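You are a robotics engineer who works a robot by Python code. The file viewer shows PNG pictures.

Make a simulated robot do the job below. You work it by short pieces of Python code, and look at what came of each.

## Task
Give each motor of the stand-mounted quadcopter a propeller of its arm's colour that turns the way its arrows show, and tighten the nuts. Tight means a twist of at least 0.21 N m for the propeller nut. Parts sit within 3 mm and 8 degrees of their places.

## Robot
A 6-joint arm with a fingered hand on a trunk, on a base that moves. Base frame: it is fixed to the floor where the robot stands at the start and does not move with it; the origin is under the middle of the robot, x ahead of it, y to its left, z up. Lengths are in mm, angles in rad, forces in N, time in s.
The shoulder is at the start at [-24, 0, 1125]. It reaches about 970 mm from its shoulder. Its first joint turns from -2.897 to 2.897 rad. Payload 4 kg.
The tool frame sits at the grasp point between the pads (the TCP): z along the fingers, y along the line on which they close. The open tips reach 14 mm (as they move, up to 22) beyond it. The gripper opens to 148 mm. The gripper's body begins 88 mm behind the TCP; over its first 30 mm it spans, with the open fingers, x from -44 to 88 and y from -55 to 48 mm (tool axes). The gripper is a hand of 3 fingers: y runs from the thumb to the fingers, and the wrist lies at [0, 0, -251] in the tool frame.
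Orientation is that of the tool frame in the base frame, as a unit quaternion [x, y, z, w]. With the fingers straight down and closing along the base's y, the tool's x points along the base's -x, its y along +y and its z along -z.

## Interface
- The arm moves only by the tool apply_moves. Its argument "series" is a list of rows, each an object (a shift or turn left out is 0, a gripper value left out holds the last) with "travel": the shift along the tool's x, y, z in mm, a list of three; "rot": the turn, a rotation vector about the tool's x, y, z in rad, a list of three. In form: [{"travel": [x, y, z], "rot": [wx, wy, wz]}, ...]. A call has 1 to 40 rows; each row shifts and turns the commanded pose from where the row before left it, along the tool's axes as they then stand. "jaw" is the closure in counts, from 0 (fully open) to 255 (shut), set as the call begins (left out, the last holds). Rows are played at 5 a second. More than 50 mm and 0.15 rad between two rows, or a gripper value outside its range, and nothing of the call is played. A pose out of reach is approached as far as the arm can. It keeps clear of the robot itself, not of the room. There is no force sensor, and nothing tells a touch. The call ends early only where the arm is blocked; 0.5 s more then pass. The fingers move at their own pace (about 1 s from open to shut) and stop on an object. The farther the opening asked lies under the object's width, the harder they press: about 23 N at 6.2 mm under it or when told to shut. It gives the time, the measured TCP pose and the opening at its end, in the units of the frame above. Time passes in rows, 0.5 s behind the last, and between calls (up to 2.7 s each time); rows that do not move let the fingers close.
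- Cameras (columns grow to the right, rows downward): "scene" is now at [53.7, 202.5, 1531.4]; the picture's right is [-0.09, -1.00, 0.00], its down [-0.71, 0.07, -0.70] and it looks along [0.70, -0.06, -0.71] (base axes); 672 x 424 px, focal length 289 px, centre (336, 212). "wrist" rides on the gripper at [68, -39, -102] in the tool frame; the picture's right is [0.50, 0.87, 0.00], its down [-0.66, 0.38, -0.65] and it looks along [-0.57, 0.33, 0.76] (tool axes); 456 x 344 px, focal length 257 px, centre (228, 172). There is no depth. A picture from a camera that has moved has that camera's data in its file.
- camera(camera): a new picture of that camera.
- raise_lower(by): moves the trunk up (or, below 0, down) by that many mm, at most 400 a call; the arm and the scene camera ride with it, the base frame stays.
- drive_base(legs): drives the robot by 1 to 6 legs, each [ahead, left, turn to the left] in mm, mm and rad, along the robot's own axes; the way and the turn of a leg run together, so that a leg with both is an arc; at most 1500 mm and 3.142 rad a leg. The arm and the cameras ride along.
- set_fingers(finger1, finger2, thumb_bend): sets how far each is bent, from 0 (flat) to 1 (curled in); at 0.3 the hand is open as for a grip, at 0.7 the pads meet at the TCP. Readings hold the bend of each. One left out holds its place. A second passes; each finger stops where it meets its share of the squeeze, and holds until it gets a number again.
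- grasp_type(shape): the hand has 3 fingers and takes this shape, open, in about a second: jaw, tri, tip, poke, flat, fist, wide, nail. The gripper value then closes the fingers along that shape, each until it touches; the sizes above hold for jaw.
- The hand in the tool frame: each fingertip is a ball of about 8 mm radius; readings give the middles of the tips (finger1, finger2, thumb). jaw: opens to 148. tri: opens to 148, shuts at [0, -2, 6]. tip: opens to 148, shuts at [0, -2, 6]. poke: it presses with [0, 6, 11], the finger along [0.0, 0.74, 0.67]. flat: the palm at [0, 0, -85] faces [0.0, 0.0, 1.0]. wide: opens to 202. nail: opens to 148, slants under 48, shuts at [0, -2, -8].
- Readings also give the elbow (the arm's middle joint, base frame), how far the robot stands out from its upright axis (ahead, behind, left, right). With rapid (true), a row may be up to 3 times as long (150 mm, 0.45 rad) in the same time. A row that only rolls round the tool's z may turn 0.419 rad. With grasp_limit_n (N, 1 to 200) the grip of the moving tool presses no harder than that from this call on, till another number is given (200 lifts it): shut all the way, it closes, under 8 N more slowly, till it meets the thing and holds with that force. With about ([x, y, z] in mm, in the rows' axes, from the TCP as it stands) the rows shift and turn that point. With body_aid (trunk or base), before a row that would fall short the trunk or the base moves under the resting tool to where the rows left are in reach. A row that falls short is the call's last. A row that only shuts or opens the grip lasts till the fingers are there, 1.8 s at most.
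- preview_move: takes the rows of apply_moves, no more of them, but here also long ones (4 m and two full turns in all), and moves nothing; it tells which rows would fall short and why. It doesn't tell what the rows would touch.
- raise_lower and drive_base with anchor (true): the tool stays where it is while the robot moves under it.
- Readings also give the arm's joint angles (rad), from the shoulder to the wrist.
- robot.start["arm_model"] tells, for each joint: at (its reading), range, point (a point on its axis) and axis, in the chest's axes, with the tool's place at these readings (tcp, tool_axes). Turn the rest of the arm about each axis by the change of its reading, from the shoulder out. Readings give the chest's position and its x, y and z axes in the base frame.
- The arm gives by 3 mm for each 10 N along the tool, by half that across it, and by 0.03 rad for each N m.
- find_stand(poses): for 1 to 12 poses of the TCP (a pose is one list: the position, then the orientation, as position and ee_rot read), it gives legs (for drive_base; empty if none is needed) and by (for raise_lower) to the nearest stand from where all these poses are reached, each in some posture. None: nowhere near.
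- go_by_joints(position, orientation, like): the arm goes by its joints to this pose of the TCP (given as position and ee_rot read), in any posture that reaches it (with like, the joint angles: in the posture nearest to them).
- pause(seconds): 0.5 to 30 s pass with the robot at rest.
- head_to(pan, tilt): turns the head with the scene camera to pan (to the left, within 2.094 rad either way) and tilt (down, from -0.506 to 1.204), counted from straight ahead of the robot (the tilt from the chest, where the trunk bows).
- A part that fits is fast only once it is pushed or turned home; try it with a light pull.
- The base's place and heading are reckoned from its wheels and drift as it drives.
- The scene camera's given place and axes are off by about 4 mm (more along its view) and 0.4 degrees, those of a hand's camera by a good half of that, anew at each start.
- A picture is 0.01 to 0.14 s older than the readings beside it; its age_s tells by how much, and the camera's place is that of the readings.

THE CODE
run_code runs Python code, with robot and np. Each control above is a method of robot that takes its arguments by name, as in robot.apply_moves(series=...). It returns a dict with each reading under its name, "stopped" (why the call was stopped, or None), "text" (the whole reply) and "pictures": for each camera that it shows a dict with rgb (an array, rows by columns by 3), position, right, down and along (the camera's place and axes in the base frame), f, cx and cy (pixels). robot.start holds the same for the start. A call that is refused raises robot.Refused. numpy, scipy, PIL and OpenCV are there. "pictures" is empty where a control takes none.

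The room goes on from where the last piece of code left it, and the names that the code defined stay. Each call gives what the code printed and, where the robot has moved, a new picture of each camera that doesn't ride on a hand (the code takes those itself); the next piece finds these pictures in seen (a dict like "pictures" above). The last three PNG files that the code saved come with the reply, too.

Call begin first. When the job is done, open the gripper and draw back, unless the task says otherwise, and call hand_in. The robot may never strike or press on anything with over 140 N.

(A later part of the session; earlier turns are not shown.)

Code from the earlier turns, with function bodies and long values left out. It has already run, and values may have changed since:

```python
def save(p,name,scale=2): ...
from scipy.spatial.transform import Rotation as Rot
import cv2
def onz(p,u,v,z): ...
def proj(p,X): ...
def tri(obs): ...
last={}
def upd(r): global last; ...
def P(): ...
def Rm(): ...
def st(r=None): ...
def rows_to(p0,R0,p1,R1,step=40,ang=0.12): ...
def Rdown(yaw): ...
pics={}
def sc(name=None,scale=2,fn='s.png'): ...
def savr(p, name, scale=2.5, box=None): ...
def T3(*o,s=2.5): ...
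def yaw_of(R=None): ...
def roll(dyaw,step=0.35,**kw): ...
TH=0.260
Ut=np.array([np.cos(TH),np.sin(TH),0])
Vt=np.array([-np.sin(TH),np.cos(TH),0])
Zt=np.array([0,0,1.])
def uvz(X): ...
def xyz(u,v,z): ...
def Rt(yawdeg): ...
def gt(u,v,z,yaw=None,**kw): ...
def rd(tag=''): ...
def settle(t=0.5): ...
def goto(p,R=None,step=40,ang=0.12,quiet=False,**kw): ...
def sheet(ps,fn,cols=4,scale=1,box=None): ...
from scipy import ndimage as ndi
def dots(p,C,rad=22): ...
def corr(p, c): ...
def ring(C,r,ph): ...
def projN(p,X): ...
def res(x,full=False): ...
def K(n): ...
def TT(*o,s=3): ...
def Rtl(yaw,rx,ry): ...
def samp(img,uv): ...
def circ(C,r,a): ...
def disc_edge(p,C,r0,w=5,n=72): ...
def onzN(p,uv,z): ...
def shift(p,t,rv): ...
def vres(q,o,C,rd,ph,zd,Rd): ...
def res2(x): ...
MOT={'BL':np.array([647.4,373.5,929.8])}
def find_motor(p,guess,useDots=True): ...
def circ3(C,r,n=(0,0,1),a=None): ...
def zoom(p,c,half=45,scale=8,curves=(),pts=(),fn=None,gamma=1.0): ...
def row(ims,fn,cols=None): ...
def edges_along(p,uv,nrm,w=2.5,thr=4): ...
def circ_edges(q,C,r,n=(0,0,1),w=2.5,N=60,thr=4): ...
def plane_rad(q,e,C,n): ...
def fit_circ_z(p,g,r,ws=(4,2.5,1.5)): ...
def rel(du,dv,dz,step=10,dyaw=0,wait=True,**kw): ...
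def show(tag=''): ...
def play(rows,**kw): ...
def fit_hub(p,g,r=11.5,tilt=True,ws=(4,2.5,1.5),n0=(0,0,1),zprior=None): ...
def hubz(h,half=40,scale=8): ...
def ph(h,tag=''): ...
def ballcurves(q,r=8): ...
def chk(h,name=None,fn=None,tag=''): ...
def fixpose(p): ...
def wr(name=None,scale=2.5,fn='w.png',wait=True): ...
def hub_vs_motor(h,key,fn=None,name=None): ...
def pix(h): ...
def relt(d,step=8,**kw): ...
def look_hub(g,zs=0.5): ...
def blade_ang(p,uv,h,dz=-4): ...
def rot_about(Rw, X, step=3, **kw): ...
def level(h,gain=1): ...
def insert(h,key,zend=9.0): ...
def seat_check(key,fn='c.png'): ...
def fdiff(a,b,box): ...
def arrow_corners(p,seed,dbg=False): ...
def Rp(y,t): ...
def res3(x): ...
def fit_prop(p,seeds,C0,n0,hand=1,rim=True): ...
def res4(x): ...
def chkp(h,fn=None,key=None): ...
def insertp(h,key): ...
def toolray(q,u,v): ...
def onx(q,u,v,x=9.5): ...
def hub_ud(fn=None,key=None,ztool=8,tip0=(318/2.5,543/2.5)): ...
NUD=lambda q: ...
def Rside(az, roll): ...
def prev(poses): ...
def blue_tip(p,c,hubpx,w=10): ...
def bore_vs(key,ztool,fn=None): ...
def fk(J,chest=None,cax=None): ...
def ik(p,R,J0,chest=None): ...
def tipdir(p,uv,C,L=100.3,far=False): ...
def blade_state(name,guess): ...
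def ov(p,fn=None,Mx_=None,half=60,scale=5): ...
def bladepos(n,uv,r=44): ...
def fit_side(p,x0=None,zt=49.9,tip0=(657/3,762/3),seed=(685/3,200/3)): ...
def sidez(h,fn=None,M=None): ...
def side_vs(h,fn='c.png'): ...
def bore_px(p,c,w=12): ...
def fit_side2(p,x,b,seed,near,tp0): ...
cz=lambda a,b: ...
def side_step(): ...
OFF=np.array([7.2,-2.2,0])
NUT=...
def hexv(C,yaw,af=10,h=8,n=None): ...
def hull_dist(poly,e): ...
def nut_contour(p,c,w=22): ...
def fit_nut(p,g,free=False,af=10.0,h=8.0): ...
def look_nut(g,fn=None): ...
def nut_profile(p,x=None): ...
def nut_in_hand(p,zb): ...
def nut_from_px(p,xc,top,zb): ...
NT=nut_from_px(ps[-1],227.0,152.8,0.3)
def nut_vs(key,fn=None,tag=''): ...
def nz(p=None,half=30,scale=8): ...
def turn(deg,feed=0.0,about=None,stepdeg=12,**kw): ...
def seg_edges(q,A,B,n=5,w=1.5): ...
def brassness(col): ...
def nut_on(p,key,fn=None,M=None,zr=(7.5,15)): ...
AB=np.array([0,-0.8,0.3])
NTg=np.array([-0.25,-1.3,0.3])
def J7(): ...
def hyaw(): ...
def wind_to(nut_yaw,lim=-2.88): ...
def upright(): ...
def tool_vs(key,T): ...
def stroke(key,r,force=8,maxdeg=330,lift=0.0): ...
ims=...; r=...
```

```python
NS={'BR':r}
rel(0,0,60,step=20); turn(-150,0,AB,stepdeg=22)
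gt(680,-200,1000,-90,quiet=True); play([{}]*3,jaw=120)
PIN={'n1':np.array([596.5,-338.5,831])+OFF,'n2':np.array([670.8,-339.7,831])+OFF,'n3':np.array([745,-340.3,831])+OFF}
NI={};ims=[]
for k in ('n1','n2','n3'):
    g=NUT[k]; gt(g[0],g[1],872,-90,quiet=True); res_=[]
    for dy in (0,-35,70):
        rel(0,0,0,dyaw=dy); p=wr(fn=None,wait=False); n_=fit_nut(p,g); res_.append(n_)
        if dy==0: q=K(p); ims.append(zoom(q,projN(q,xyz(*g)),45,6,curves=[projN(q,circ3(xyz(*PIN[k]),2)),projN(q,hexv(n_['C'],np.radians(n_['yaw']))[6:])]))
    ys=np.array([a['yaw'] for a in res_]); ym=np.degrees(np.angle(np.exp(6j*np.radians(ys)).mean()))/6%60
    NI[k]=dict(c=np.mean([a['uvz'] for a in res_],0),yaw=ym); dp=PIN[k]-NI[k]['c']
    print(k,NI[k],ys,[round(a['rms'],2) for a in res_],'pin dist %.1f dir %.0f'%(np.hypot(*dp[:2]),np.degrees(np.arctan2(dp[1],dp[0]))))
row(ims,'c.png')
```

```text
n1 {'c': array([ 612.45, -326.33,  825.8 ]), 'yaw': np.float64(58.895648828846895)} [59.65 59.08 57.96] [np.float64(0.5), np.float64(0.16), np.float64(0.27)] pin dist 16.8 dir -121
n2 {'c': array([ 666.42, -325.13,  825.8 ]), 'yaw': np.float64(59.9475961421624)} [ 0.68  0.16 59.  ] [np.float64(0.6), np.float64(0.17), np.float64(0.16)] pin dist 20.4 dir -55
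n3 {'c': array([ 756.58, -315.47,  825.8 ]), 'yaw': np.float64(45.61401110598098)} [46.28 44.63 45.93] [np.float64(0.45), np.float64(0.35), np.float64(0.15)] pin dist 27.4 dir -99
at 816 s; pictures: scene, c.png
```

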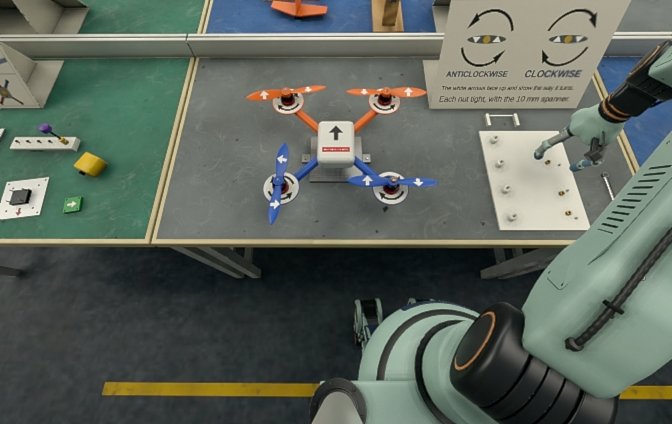

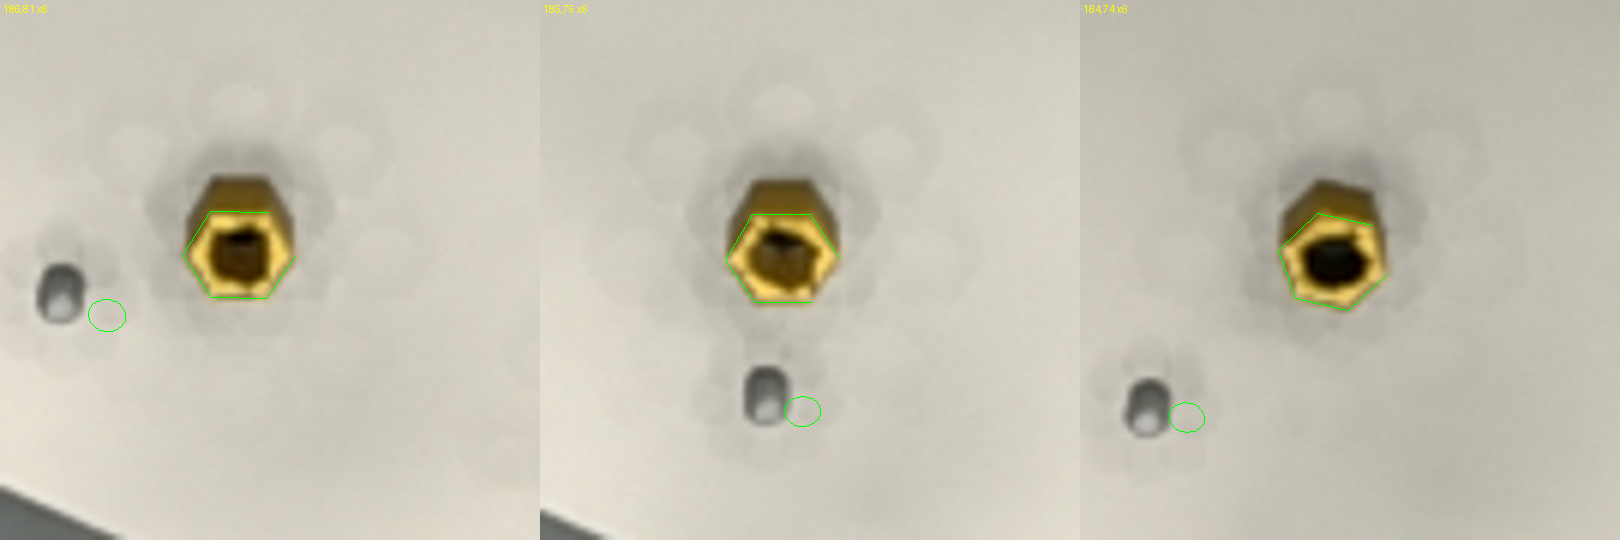

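```python
def pick_nut(k,psi):
    g=NI[k]['c']; play([{}]*2,jaw=207); gt(g[0],g[1]+1,880,psi,ang=0.14,quiet=True)
    n_=look_nut(g); relt(n_['tool']-[0,-0.7,16]); n_=look_nut(g); relt(n_['tool']-[0,-0.7,7],step=3); n_=look_nut(g)
    relt(n_['tool']-[0,-0.7,-0.3],step=2); p=wr(fn=None,wait=False); y0=projN(K(p),fit_nut(p,g)['C']); 
    for i in range(4):
        t0=np.array(last['fingertips']); rel(0,0,-0.9); p0=wr(fn=None,wait=False); y1=projN(K(p0),fit_nut(p0,g)['C']); ch=(np.abs(np.array(last['fingertips'])-t0).max(1)>0.01).sum()
        print('   down',y1,y1-y0,ch,uvz(P())[2]); 
        if ch>=1 or (abs(y1[1]-y0[1])<0.3 and y1[1]>160): break
        y0=y1
    play([{}]*6,jaw=255,grasp_limit_n=5); settle(); p1=wr(fn=None,wait=False); show()
    rel(0,0,8,step=4); settle(2); p2=wr(fn=None,wait=False); settle(2); p3=wr('held',fn=None,wait=False); show()
    print('edge',[round(nut_profile(p),2) for p in (p0,p1,p2,p3)])
    row([zoom(p,(228,165),30,7,gamma=0.7) for p in (p0,p1,p2,p3)],'c.png')
pick_nut('n3',-104.4)
```

```text
nut [ 757.42 -314.95  825.8 ] tool [-0.5   0.82 53.41] yaw rel 1.2 rms 0.43
nut [ 757.15 -315.66  825.8 ] tool [ 0.13 -0.25 15.98] yaw rel -0.6 rms 0.20
nut [ 757.71 -315.91  825.8 ] tool [-1.29 -0.49  9.11] yaw rel -0.0 rms 0.27
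   down [228.72 160.48] [ 0.85 -0.24] 2 825.7
 TCP [ 757.31 -314.46  823.9 ] yaw -104.2 tilt uv [ 0.06 -0.1 ] open 9.3 tips [[9.8, 6.4, -9.2], [-8.6, 4.9, -8.2], [0.1, -12.2, -9.5]] t 827.9
 TCP [ 757.81 -315.32  830.5 ] yaw -104.2 tilt uv [-0.1  -0.06] open 8.7 tips [[10.0, 4.6, -9.1], [-8.7, 3.5, -8.7], [0.1, -12.2, -9.5]] t 833.3
edge [np.float64(151.91), np.float64(152.85), np.float64(151.81), np.float64(152.38)]
at 833 s; pictures: scene, c.png
```

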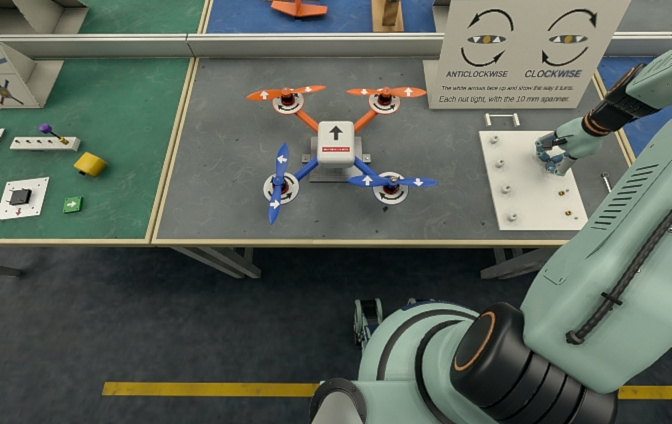

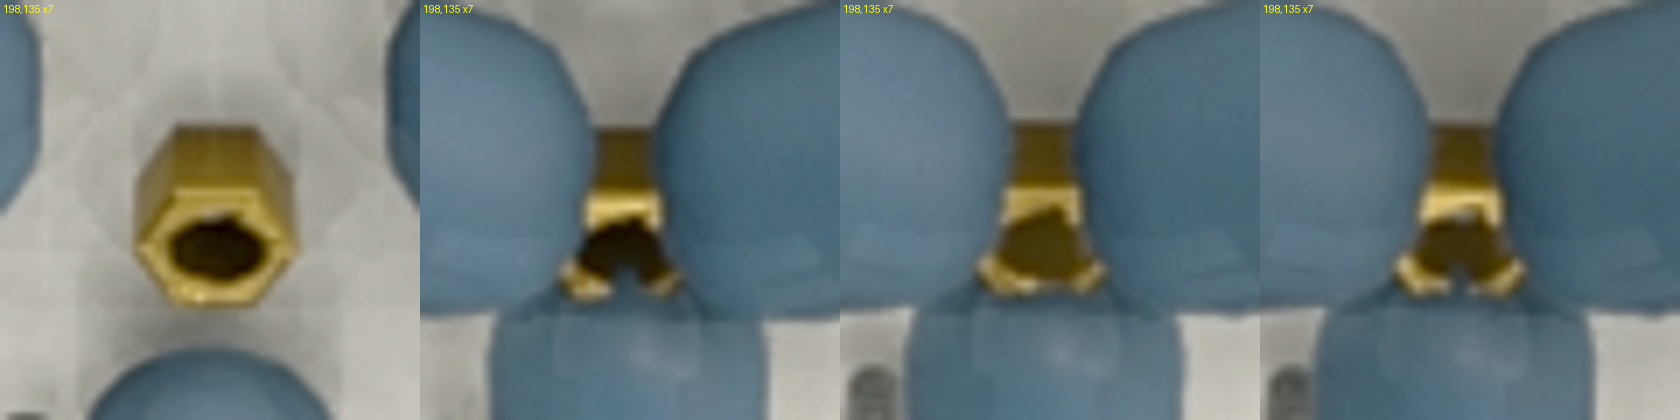

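```python
show()
print(NT,NTg,AB,NS,NI)
```

```text
 TCP [ 757.81 -315.32  830.5 ] yaw -104.2 tilt uv [-0.1  -0.06] open 8.7 tips [[10.0, 4.6, -9.1], [-8.7, 3.5, -8.7], [0.1, -12.2, -9.5]] t 833.3
[-0.25 -1.48  0.3 ] [-0.25 -1.3   0.3 ] [ 0.  -0.8  0.3] {'BR': {'z': np.float64(8.8), 'yaw': np.float64(2.0), 'M': array([651.27, 120.33, 931.21]), 'im': <PIL.Image.Image image mode=RGB size=432x432 at 0x7F383D980370>, 'q': {'position': array([ 677.09,  265.53, 1050.08]), 'right': array([-0.22, -0.98,  0.  ]), 'down': array([-0.74,  0.17,  0.65]), 'along': array([-0.64,  0.14, -0.76]), 'f': 257.1, 'cx': 228.0, 'cy': 172.0, 'age_s': 0.018, 'rgb': array([[[172, 170, 164],
        [172, 170, 163],
        [172, 170, 163],
        ...,
        [117, 122, 117],
        [118, 122, 117],
        [117, 121, 117]],

       [[170, 169, 162],
        [170, 169, 161],
        [170, 169, 162],
        ...,
        [117, 122, 117],
        [118, 122, 118],
        [118, 121, 117]],

       [[171, 171, 163],
        [171, 170, 163],
        [171, 170, 162],
        ...,
        [117, 122, 117],
        [117, 121, 117],
        [119, 123, 119]],

       ...,

       [[180, 183, 174],
        [183, 185, 176],
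        [184, 186, 177],
        ...,
        [165, 167, 159],
        [160, 161, 153],
        [156, 158, 151]],

       [[183, 186, 176],
        [182, 184, 175],
        [184, 185, 177],
        ...,
        [165, 167, 159],
        [162, 164, 156],
        [160, 162, 155]],

       [[182, 185, 175],
        [182, 184, 175],
        [184, 185, 177],
        ...,
        [166, 167, 160],
        [162, 164, 156],
        [160, 163, 154]]], shape=(344, 456, 3), dtype=uint8), 'tcp': array([597.93, 282.27, 948.69]), 'R': array([[ 0.73, -0.68,  0.  ],
       [-0.68, -0.73,  0.  ],
       [-0.  , -0.  , -1.  ]]), 'J': [-0.257, 0.155, 0.0, 2.309, -0.065, 0.546, 2.882], 'tips': array([[ 20.4,  10.7,  -8.7],
       [-19. ,  10.9,  -7.9],
       [  0.7, -22.6,  -8. ]])}, 'ims': [<PIL.Image.Image image mode=RGB size=260x260 at 0x7F383D557BB0>, <PIL.Image.Image image mode=RGB size=260x260 at 0x7F383D982F30>, <PIL.Image.Image image mode=RGB size=260x260 at 0x7F383D980910>]}} {'n1': {'c': array([ 612.45, -326.33,  825.8 ]), 'yaw': np.float64(58.895648828846895)}, 'n2': {'c': array([ 666.42, -325.13,  825.8 ]), 'yaw': np.float64(59.9475961421624)}, 'n3': {'c': array([ 756.58, -315.47,  825.8 ]), 'yaw': np.float64(45.61401110598098)}}
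at 833 s; pictures: none, as the robot has not moved
```

```python
rel(0,0,24,step=8); rel(0,0,150,step=15); show(); print(J7(),last['joint angles'] if 'joint angles' in last else last.keys())
p=wr('t'); print(nut_profile(p))
```

```text
 TCP [ 756.65 -313.45 1003.6 ] yaw -104.2 tilt uv [-0.1  -0.06] open 10.0 tips [[10.0, 4.6, -9.1], [-9.3, 5.1, -8.2], [0.1, -12.2, -9.5]] t 837.5
-0.483 [0.681, 0.539, 0.0, 1.473, 0.096, 1.026, -0.483]
152.44827586206895
at 838 s; pictures: scene, w.png
```

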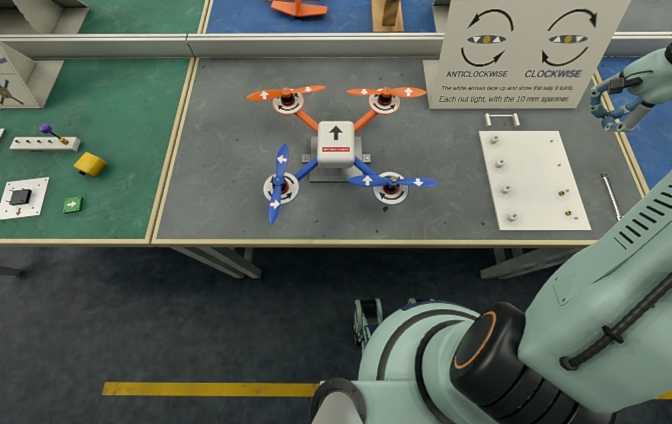

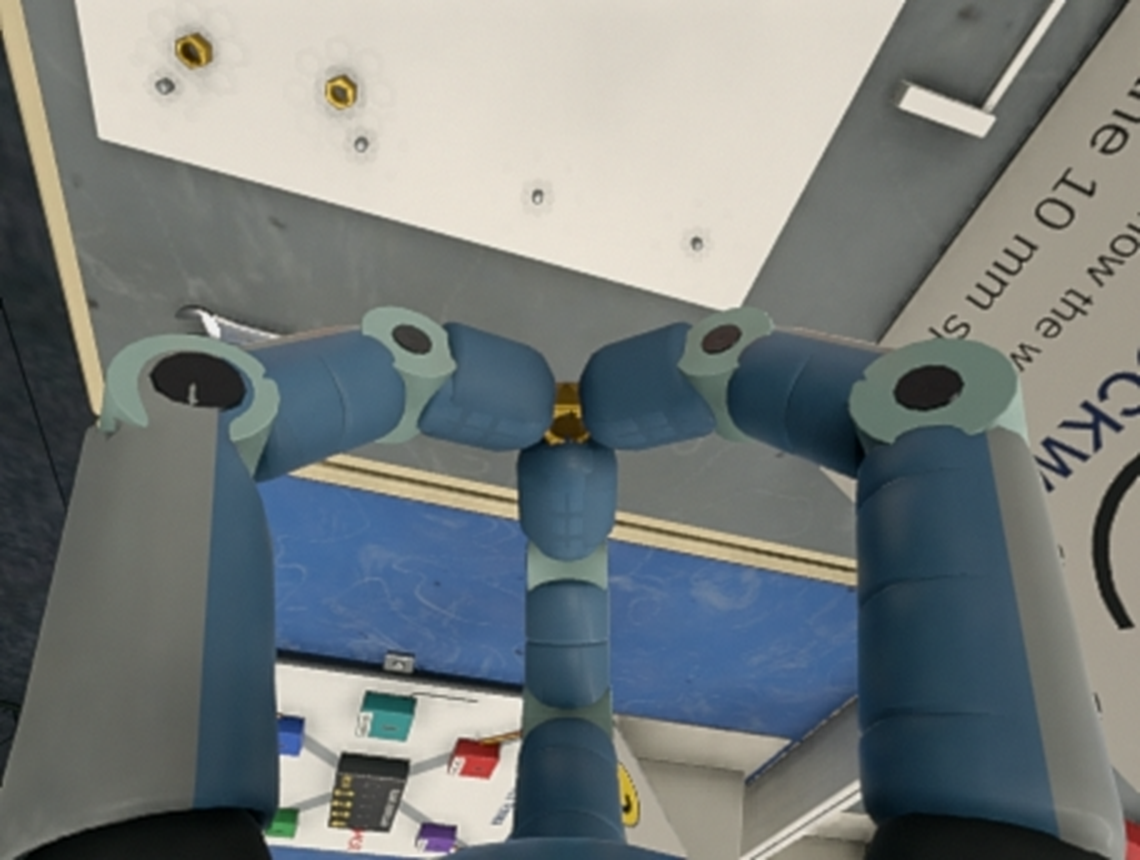

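```python
p0=uvz(P()); rel(790-p0[0],100-p0[1],0,step=20,dyaw=100); show(); print(J7())
p0=uvz(P()); M=MOT['OR']; rel(M[0]-p0[0],M[1]-p0[1],0,step=15); print(J7())
room=np.degrees(J7()+2.8); turn(-room,0,AB,stepdeg=12); upright(); show(); print(J7())
p0=uvz(P()); rel(M[0]-p0[0],M[1]-p0[1],972-p0[2],step=8); upright()
d=nut_vs('OR',fn='w.png'); print(nut_profile(pics['t']))
```

```text
TCP [ 792.63   99.16 1004.5 ] yaw -4.7 tilt uv [ 0.23 -0.04] open 9.8 tips [[10.0, 4.6, -9.1], [-9.3, 5.1, -8.2], [0.1, -12.2, -9.5]] t 843.2
-1.34
-1.335
 TCP [ 900.27  117.51 1003.8 ] yaw 79.6 tilt uv [ 0.22 -0.13] open 9.7 tips [[10.0, 4.6, -9.1], [-8.8, 4.6, -9.2], [0.1, -12.2, -9.5]] t 847.9
-2.805
 nut-motor [ 0.08 -0.09 41.67] yaw 79.6 tilt [ 0.31 -0.1 ] 43 0.17 open 9.7
139.82555425904317
at 850 s; pictures: scene, w.png
```

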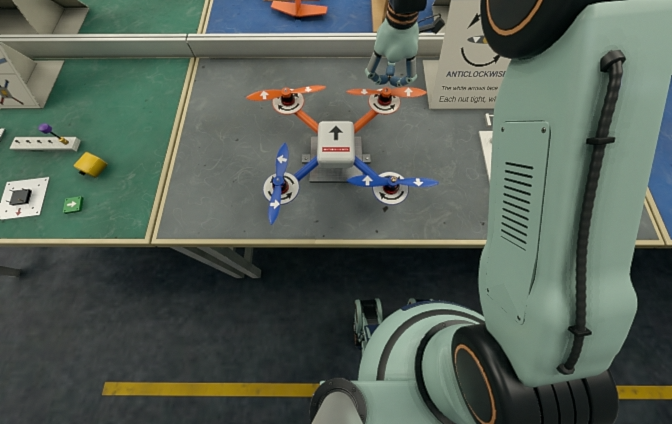

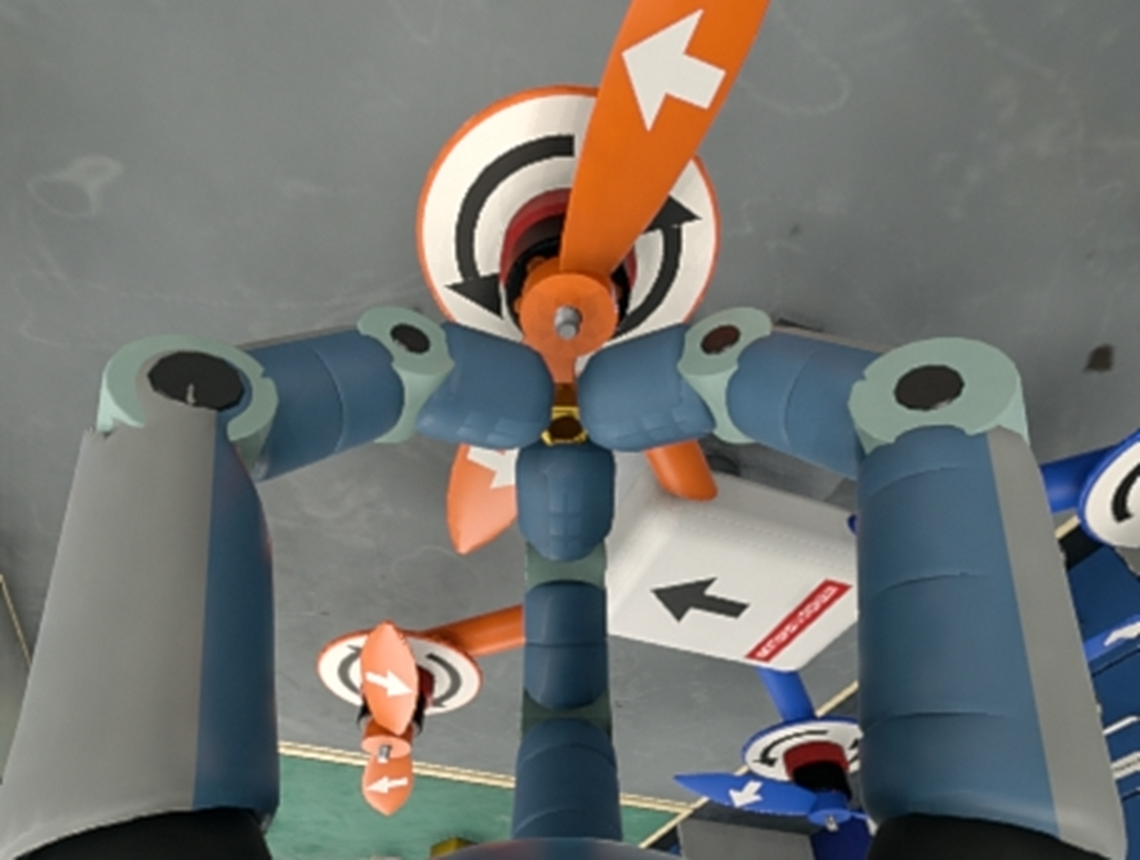

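```python
key='OR'; ims=[]
for zt in (22,16.5):
    rel(-d[0],-d[1],zt-d[2],step=4); d=nut_vs(key); ims.append(nz(scale=6))
if np.hypot(d[0],d[1])>0.4:
    rel(-d[0],-d[1],16.5-d[2]); d=nut_vs(key)
for i in range(4):
    rel(0,0,-1); d=nut_vs(key); ims.append(nz(scale=6)); print(last['fingertips'])
row(ims,'c.png',3)
```

```text
nut-motor [ 0.46 -0.09 21.27] yaw 79.5 tilt [ 0.38 -0.14] 31 0.13 open 9.7
 nut-motor [ 0.57 -0.13 16.58] yaw 79.5 tilt [ 0.33 -0.1 ] 29 0.09 open 9.7
 nut-motor [-0.44 -0.13 16.61] yaw 79.5 tilt [ 0.31 -0.08] 29 0.08 open 9.7
 nut-motor [-0.43 -0.11 15.63] yaw 79.4 tilt [ 0.33 -0.2 ] 29 0.13 open 9.7
[[10.0, 4.6, -9.1], [-9.2, 4.6, -9.6], [0.1, -12.2, -9.5]]
 nut-motor [-0.46 -0.33 14.65] yaw 79.4 tilt [ 0.39 -0.12] 28 0.09 open 9.6
[[10.0, 4.6, -9.1], [-10.3, 5.3, -9.1], [0.5, -13.7, -9.3]]
 nut-motor [-0.5   0.14 13.28] yaw 79.4 tilt [ 0.32 -0.14] 27 0.13 open 9.2
[[10.0, 4.6, -9.1], [-10.3, 5.3, -9.1], [0.3, -13.6, -9.3]]
 nut-motor [-0.43 -0.05 12.76] yaw 79.4 tilt [ 0.29 -0.11] 27 0.06 open 9.9
[[9.0, 5.3, -8.9], [-10.3, 5.3, -9.1], [-0.1, -11.7, -8.8]]
at 858 s; pictures: scene, c.png
```

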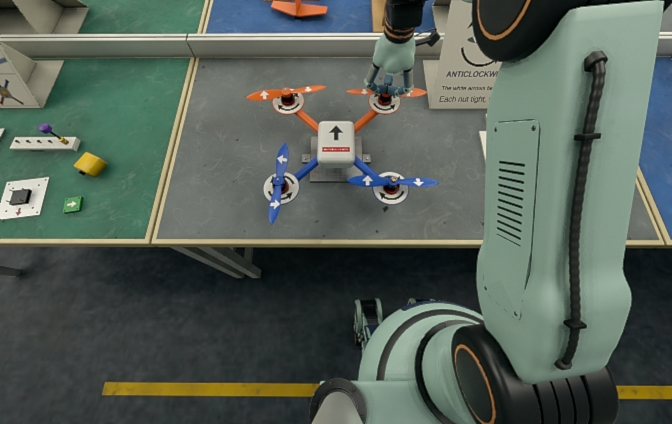

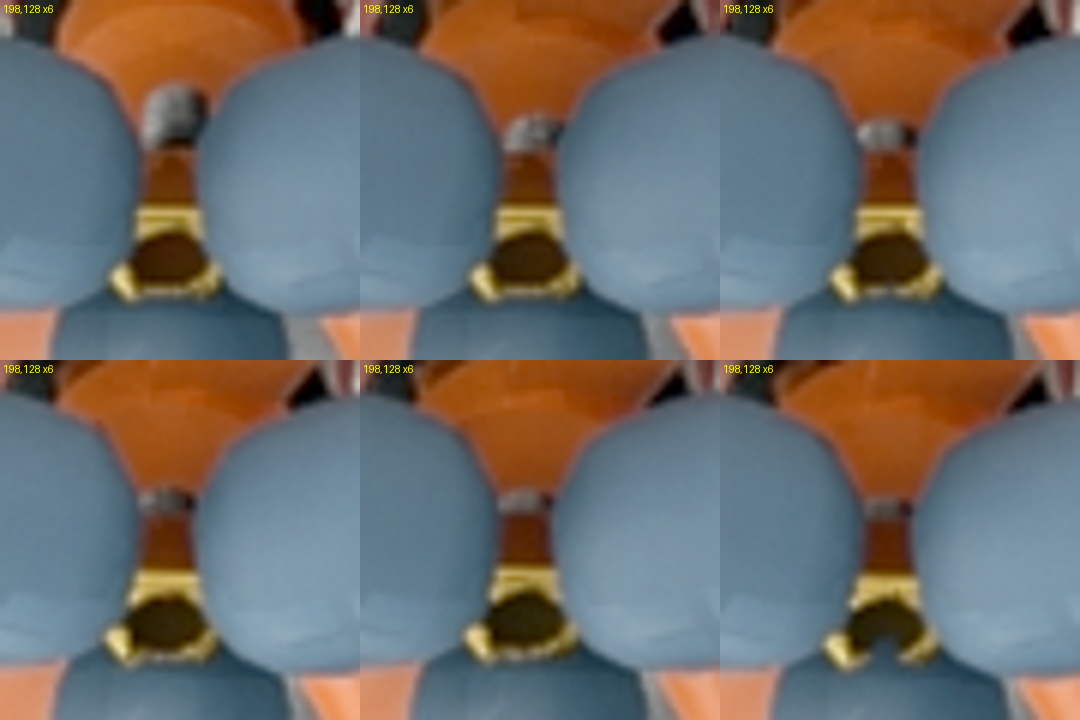

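```python
ims=[]
for i in range(2):
    turn(160,0.45,AB); d=nut_vs(key); ims.append(nz(scale=6))
for i in range(2):
    rel(0,0,1.2); d=nut_vs(key); ims.append(nz(scale=6)); print(last['fingertips'])
row(ims,'c.png',4); print(J7())
```

```text
nut-motor [ 0.86 -0.48 12.53] yaw -80.6 tilt [0.21 0.04] 26 0.09 open 9.4
 nut-motor [-0.42 -0.4  13.54] yaw 119.5 tilt [ 0.08 -0.17] 29 0.16 open 9.2
 nut-motor [-0.49 -0.7  13.87] yaw 119.6 tilt [ 0.09 -0.17] 30 0.22 open 8.5
[[9.4, 5.0, -9.6], [-9.7, 3.7, -9.0], [0.3, -12.3, -8.9]]
 nut-motor [-0.45 -0.52 14.44] yaw 119.5 tilt [ 0.08 -0.15] 30 0.18 open 8.4
[[9.4, 5.0, -9.6], [-9.7, 3.7, -9.0], [0.3, -12.3, -8.9]]
2.78
at 868 s; pictures: scene, c.png
```

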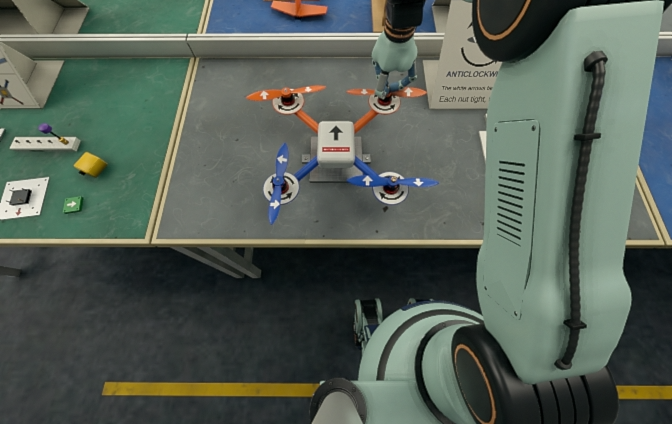

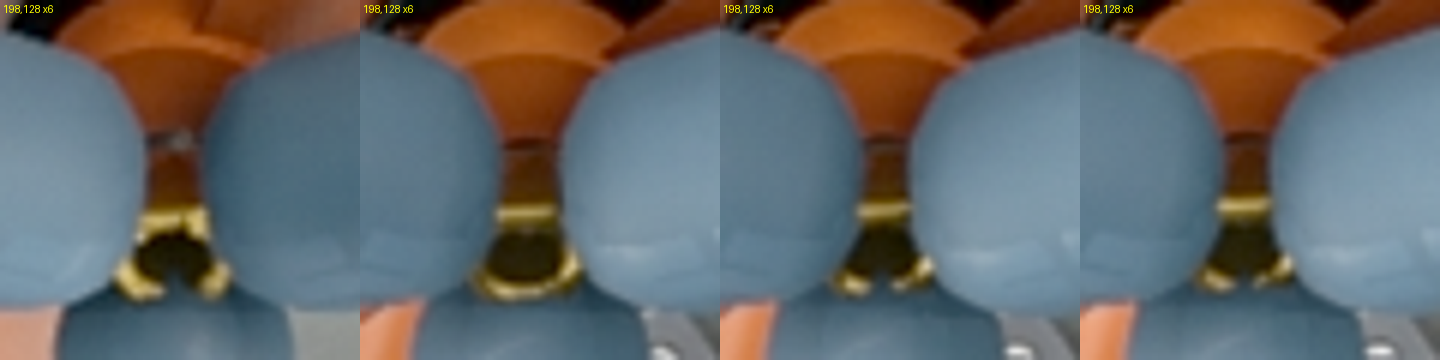

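```python
rel(0,0,-1.2); play([{}]*4,jaw=200); rel(0,0,8)
r=nut_on(wr('t',fn=None,wait=False),key); row([r['im'],nz(half=24,scale=9)],'c.png')
```

```text
nut z 12.8 yaw 35 off [0.15 0.26] score 6.9 hand yaw 119.6
at 871 s; pictures: scene, c.png
```

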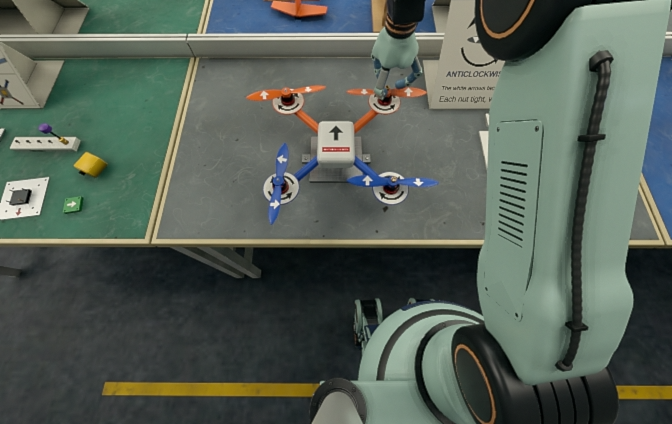

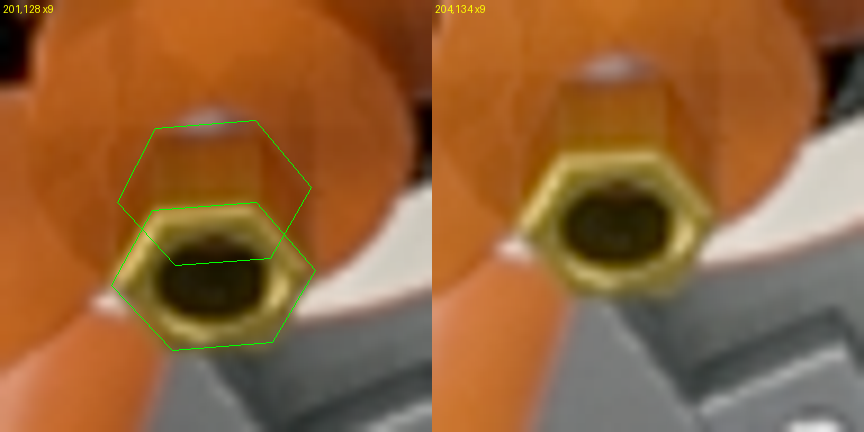

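```python
ims=[]
for i in range(2):
    r=stroke(key,r); ims+=r['ims']
row(ims,'c.png',3)
```

```text
nut z 11.2 yaw 28 off [0.06 0.08] score 6.2 hand yaw 114.0
   at [-0.32 -0.2  12.96] open 7.0 turned 311 expected yaw 24
nut z 11.3 yaw 23 off [0.18 0.24] score 7.0 hand yaw 113.6
   at [ 0.66 -0.   11.42] open 5.9 turned 304 expected yaw 24
at 906 s; pictures: scene, c.png
```

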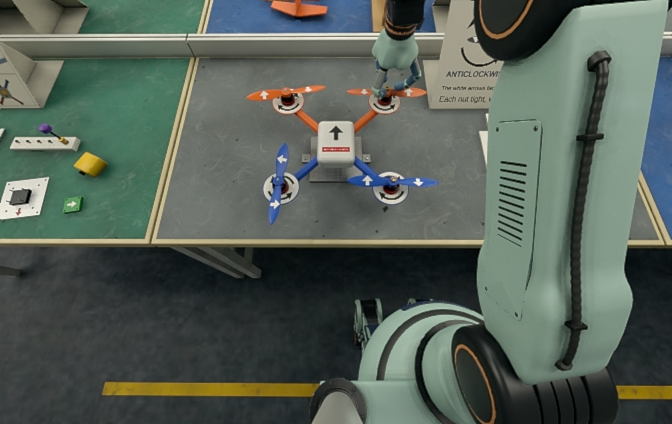

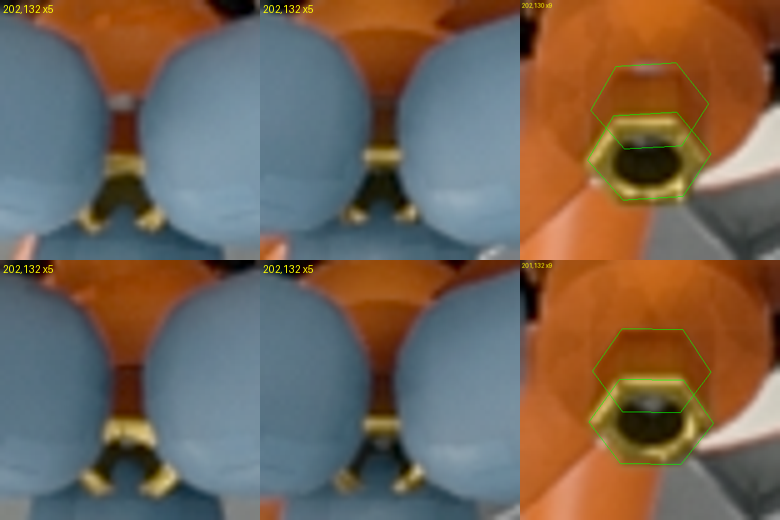

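```python
def rundown(key,r,n=4):
    ims=[]
    for i in range(n):
        y0=r['yaw']; z0=r['z']; r2=stroke(key,r); ims+=r2['ims']; r=r2
    row(ims,'c.png',3); return r
r=rundown(key,r,3)
```

```text
nut z 10.5 yaw 25 off [0.12 0.16] score 8.1 hand yaw 114.2
   at [-0.29  0.39 10.68] open 7.2 turned 299 expected yaw 24
nut z 9.6 yaw 26 off [0.17 0.24] score 8.9 hand yaw 114.3
   at [-0.14 -0.72  9.98] open 5.9 turned 301 expected yaw 24
nut z 8.7 yaw 13 off [0.24 0.32] score 8.5 hand yaw 113.9
   at [ 0.16 -0.17  9.83] open 7.2 turned 302 expected yaw 24
at 959 s; pictures: scene, c.png
```

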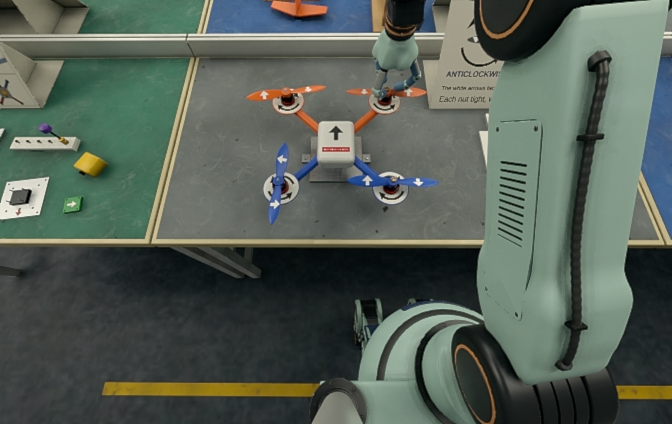

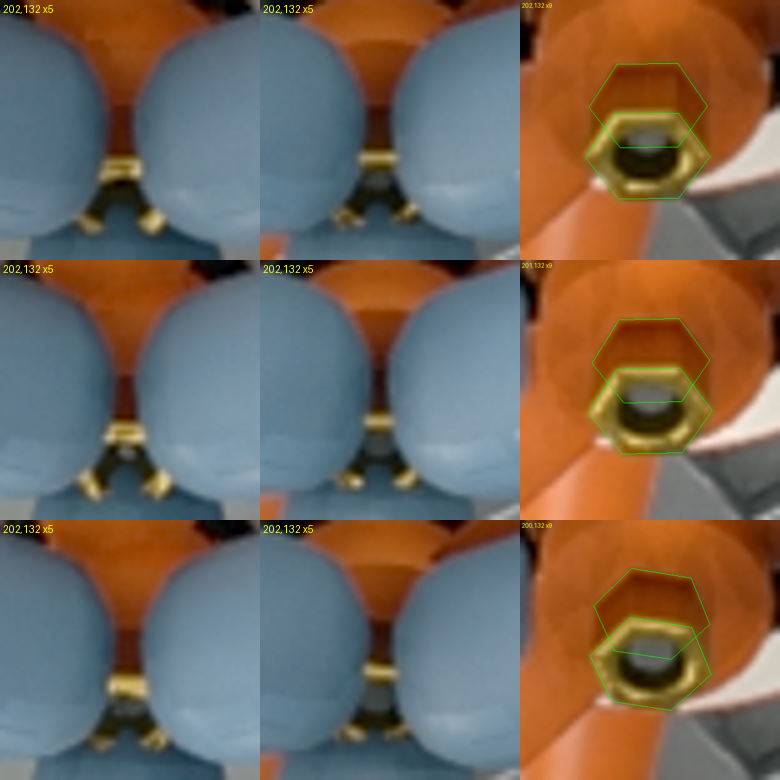

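```python
r=stroke(key,r,maxdeg=150); row(r['ims'],'c.png',3)
```

```text
nut z 8.9 yaw 14 off [0.19 0.05] score 9.7 hand yaw -107.1
   at [-0.38 -0.09  8.59] open 13.8 turned 150 expected yaw 43
at 974 s; pictures: scene, c.png
```

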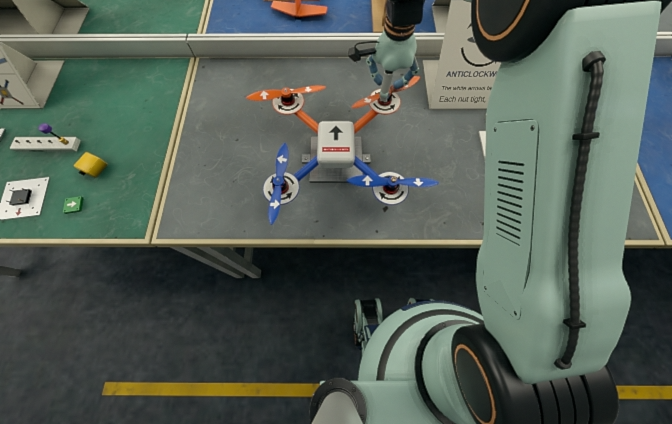

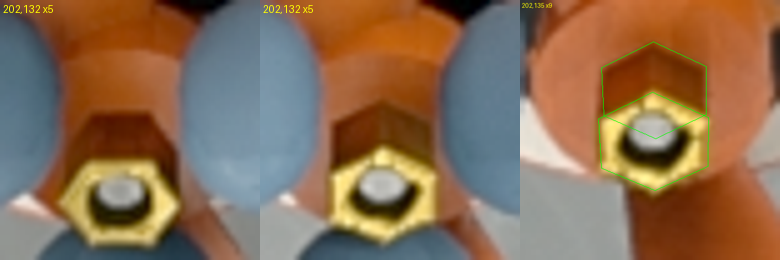

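```python
r=stroke(key,r,maxdeg=150,lift=1.4); row(r['ims'],'c.png',3)
```

```text
nut z 9.1 yaw 13 off [0.29 0.07] score 10.2 hand yaw -106.0
   at [ 0.37 -0.3   9.84] open 6.2 turned 150 expected yaw 44
at 987 s; pictures: scene, c.png
```

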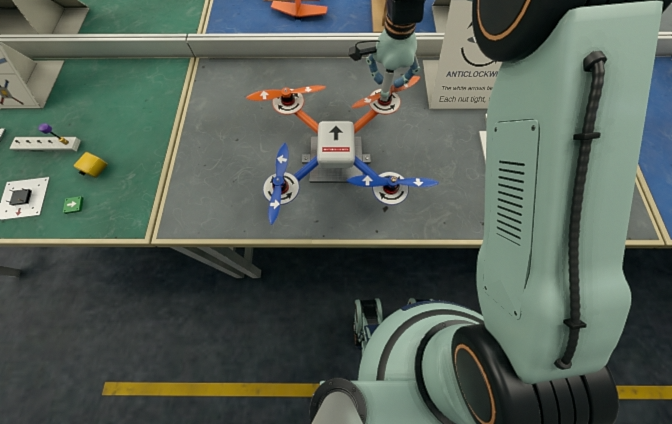

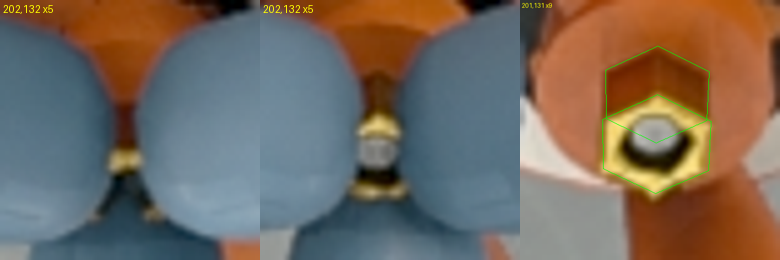

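```python
NS['OR']={k:r[k] for k in ('z','yaw','M')}
rel(0,0,60,step=15); p0=uvz(P()); rel(760-p0[0],20-p0[1],0,step=35,dyaw=30); 
gt(666,-300,960,-30,quiet=True); show(); print(J7())
pick_nut('n2',-30)
```

```text
TCP [ 663.64 -299.37  958.8 ] yaw -30.1 tilt uv [ 0.23 -0.34] open 29.4 tips [[19.1, 11.2, -8.3], [-19.8, 10.9, -7.9], [0.3, -23.2, -8.3]] t 993.6
-1.908
nut [ 665.34 -325.03  825.8 ] tool [ 1.56 -1.78 55.54] yaw rel 0.7 rms 0.15
nut [ 665.53 -324.32  825.8 ] tool [-0.91 -0.76 15.85] yaw rel 0.6 rms 0.19
nut [ 665.94 -325.69  825.8 ] tool [ 0.45 -0.41  7.99] yaw rel 2.3 rms 0.28
   down [227.16 161.36] [-0.38 -0.42] 1 825.0
 TCP [ 667.05 -324.29  824.4 ] yaw -30.2 tilt uv [-0.04 -0.11] open 9.4 tips [[9.3, 5.0, -8.2], [-9.3, 4.3, -9.1], [-0.3, -11.3, -8.7]] t 1004.1
 TCP [ 667.17 -324.63  832.1 ] yaw -30.1 tilt uv [-0.15 -0.06] open 9.2 tips [[9.3, 5.0, -8.2], [-9.3, 4.3, -9.1], [-0.3, -11.3, -8.7]] t 1009.4
edge [np.float64(153.58), np.float64(161.17), np.float64(158.06), np.float64(158.77)]
at 1009 s; pictures: scene, c.png
```

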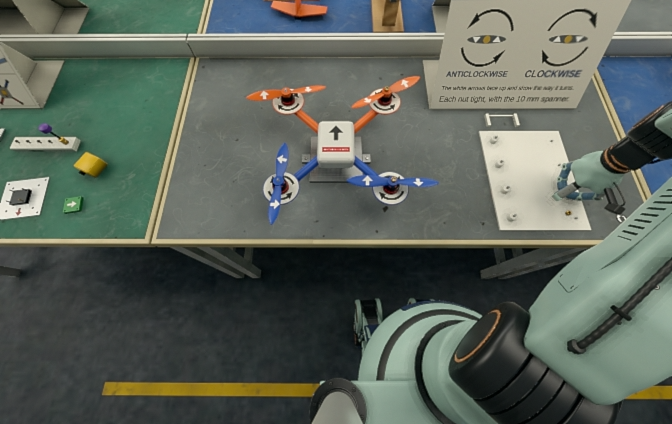

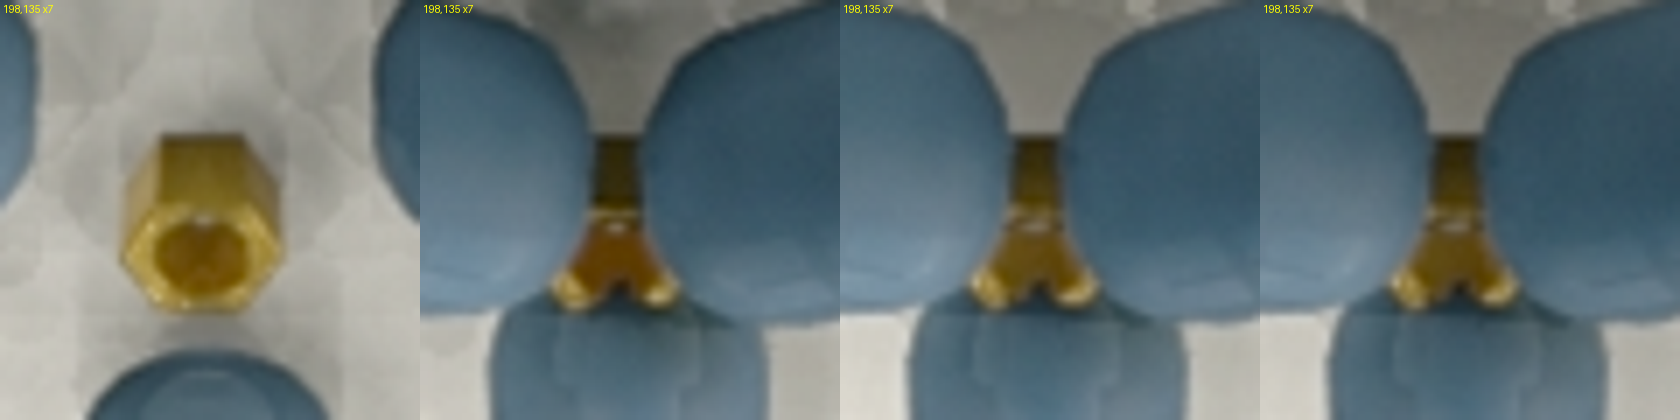

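```python
p=pics['held']; g=p['rgb'].astype(float)
print(np.round(g[148:160,225:229].mean(1)))
rel(0,0,24,step=8); p=wr('held2',fn=None,wait=False); g=p['rgb'].astype(float); print(np.round(g[148:160,225:229].mean(1)))
zoom(p,(228,165),30,12,gamma=0.7,fn='c.png')
```

```text
[[88. 87. 77.]
 [88. 87. 78.]
 [90. 88. 79.]
 [91. 90. 81.]
 [94. 93. 84.]
 [88. 86. 78.]
 [42. 40. 30.]
 [20. 16.  5.]
 [23. 19.  6.]
 [25. 20.  7.]
 [26. 21.  6.]
 [30. 24.  7.]]
[[198. 194. 183.]
 [198. 194. 182.]
 [199. 195. 183.]
 [200. 196. 184.]
 [203. 200. 188.]
 [193. 188. 175.]
 [102.  94.  74.]
 [ 61.  48.  17.]
 [ 71.  55.  16.]
 [ 74.  56.  14.]
 [ 76.  58.  15.]
 [ 77.  59.  15.]]
at 1011 s; pictures: scene, c.png
```

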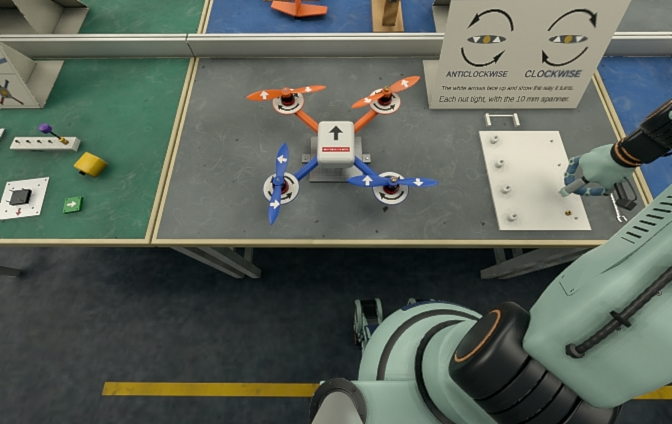

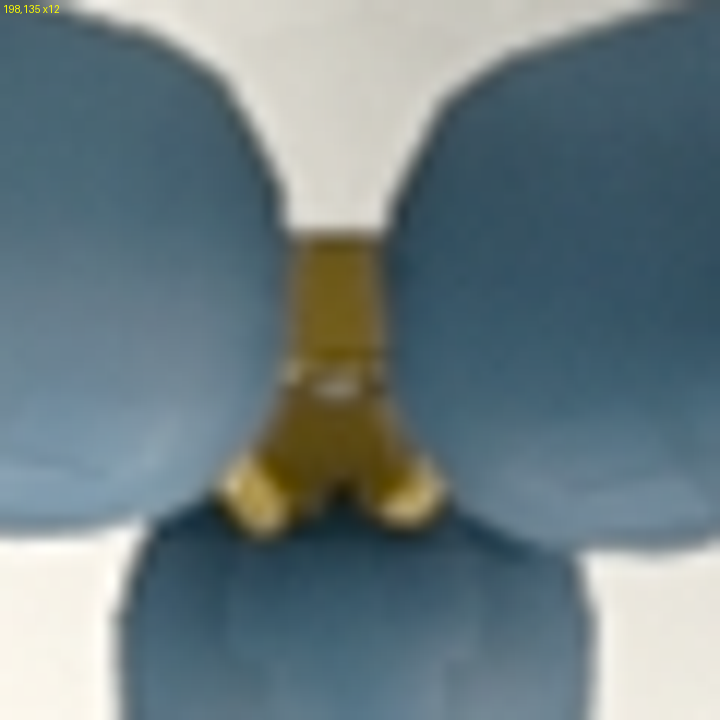

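```python
NT0=NT.copy()
for zb in (0.3,-0.5,-1.1): print(zb,nut_from_px(p,226.5,154.3,zb))
print(nut_from_px(p,226.6,152.4,0.3))
NT=nut_from_px(p,226.5,154.3,-1.0)
def over_motor(key,z=972):
    p0=uvz(P()); M=MOT[key]; rel(M[0]-p0[0],M[1]-p0[1],1005-p0[2],step=20); print(J7())
    room=np.degrees(J7()+2.8); turn(-room,0,AB,stepdeg=12); upright(); show(); print(J7())
    p0=uvz(P()); rel(M[0]-p0[0],M[1]-p0[1],z-p0[2],step=8); upright()
    return nut_vs(key,fn='w.png')
rel(0,0,150,step=15); p0=uvz(P()); rel(740-p0[0],100-p0[1],0,step=20,dyaw=30); print(J7())
key='OL'; d=over_motor(key)
```

```text
0.3 [-1.17 -1.23  0.3 ]
-0.5 [-0.65 -1.53 -0.5 ]
-1.1 [-0.26 -1.76 -1.1 ]
[-0.14 -1.77  0.3 ]
-1.398
-1.042
 TCP [ 903.46  364.07 1004.8 ] yaw 100.8 tilt uv [-0.08  0.08] open 9.0 tips [[9.0, 5.0, -8.8], [-9.0, 5.0, -9.3], [-0.3, -11.3, -8.7]] t 1025.9
-2.8
 nut-motor [-0.29  0.02 42.9 ] yaw 100.7 tilt [-0.11  0.06] 44 0.16 open 8.6
at 1028 s; pictures: scene, w.png
```

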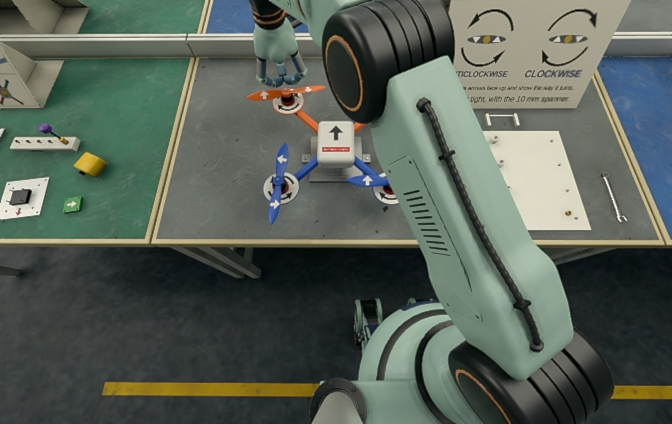

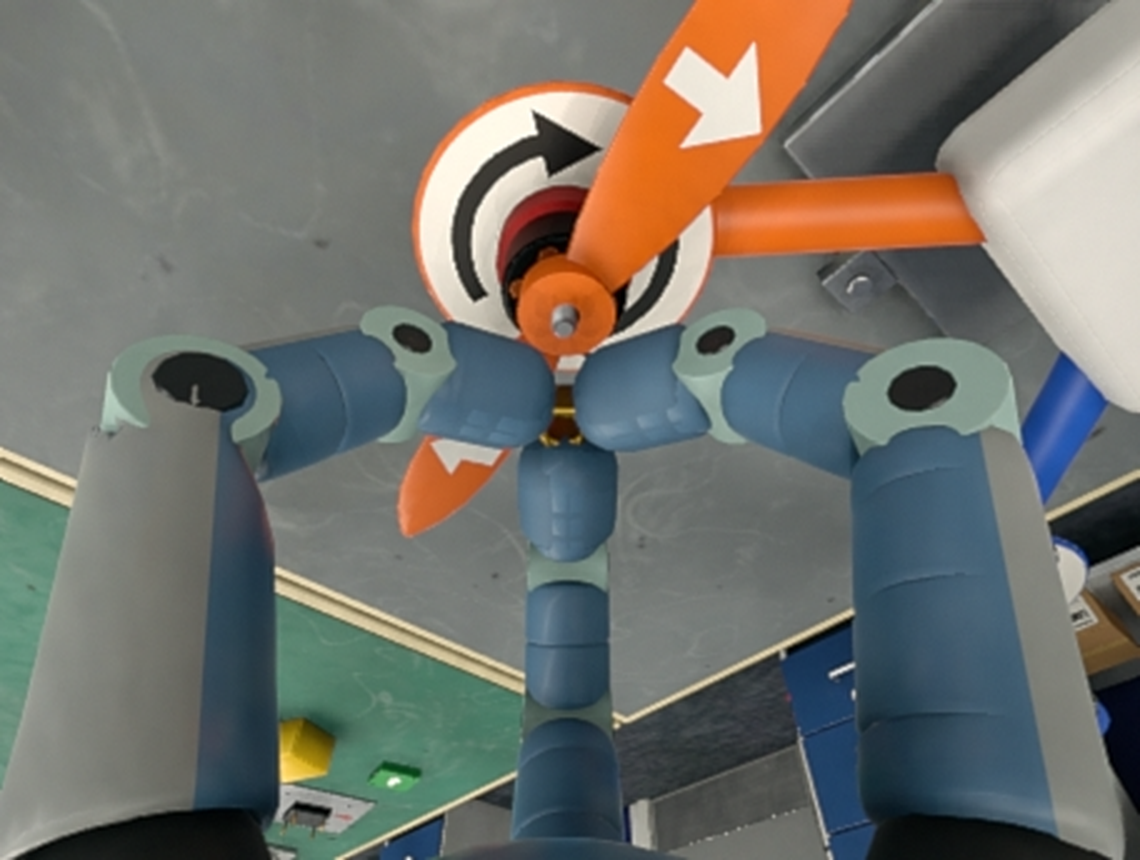

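```python
def lower_nut(key,d):
    ims=[]
    for zt in (22,16.5):
        rel(-d[0],-d[1],zt-d[2],step=4); d=nut_vs(key); ims.append(nz(scale=6))
    for k in range(2):
        if np.hypot(d[0],d[1])>0.45:
            rel(-0.7*d[0],-0.7*d[1],16.5-d[2]); d=nut_vs(key)
    for i in range(4):
        rel(0,0,-1); d=nut_vs(key); ims.append(nz(scale=6)); print(last['fingertips'])
    row(ims,'c.png',3); return d
d=lower_nut(key,d)
```

```text
nut-motor [-0.31 -0.06 21.76] yaw 100.8 tilt [-0.17  0.12] 30 0.13 open 8.6
 nut-motor [ 0.4   0.06 16.15] yaw 100.7 tilt [-0.16  0.03] 26 0.13 open 8.6
 nut-motor [ 0.05 -0.01 14.68] yaw 100.6 tilt [-0.04  0.09] 25 0.16 open 8.5
[[9.0, 5.0, -8.8], [-9.2, 5.3, -8.4], [-0.3, -11.3, -8.7]]
 nut-motor [-0.01  0.05 14.  ] yaw 100.7 tilt [-0.12  0.03] 24 0.14 open 8.8
[[9.0, 5.0, -8.8], [-9.2, 5.3, -8.4], [-0.3, -11.3, -8.7]]
 nut-motor [-0.07 -0.04 13.96] yaw 100.7 tilt [-0.12  0.04] 24 0.10 open 9.0
[[9.0, 5.0, -8.8], [-10.3, 5.1, -9.1], [-0.3, -11.3, -8.7]]
 nut-motor [-0.1  -0.06 13.12] yaw 100.6 tilt [-0.15  0.14] 25 0.16 open 9.1
[[9.2, 5.7, -10.1], [-10.2, 4.7, -8.2], [-0.3, -11.3, -8.7]]
at 1035 s; pictures: scene, c.png
```

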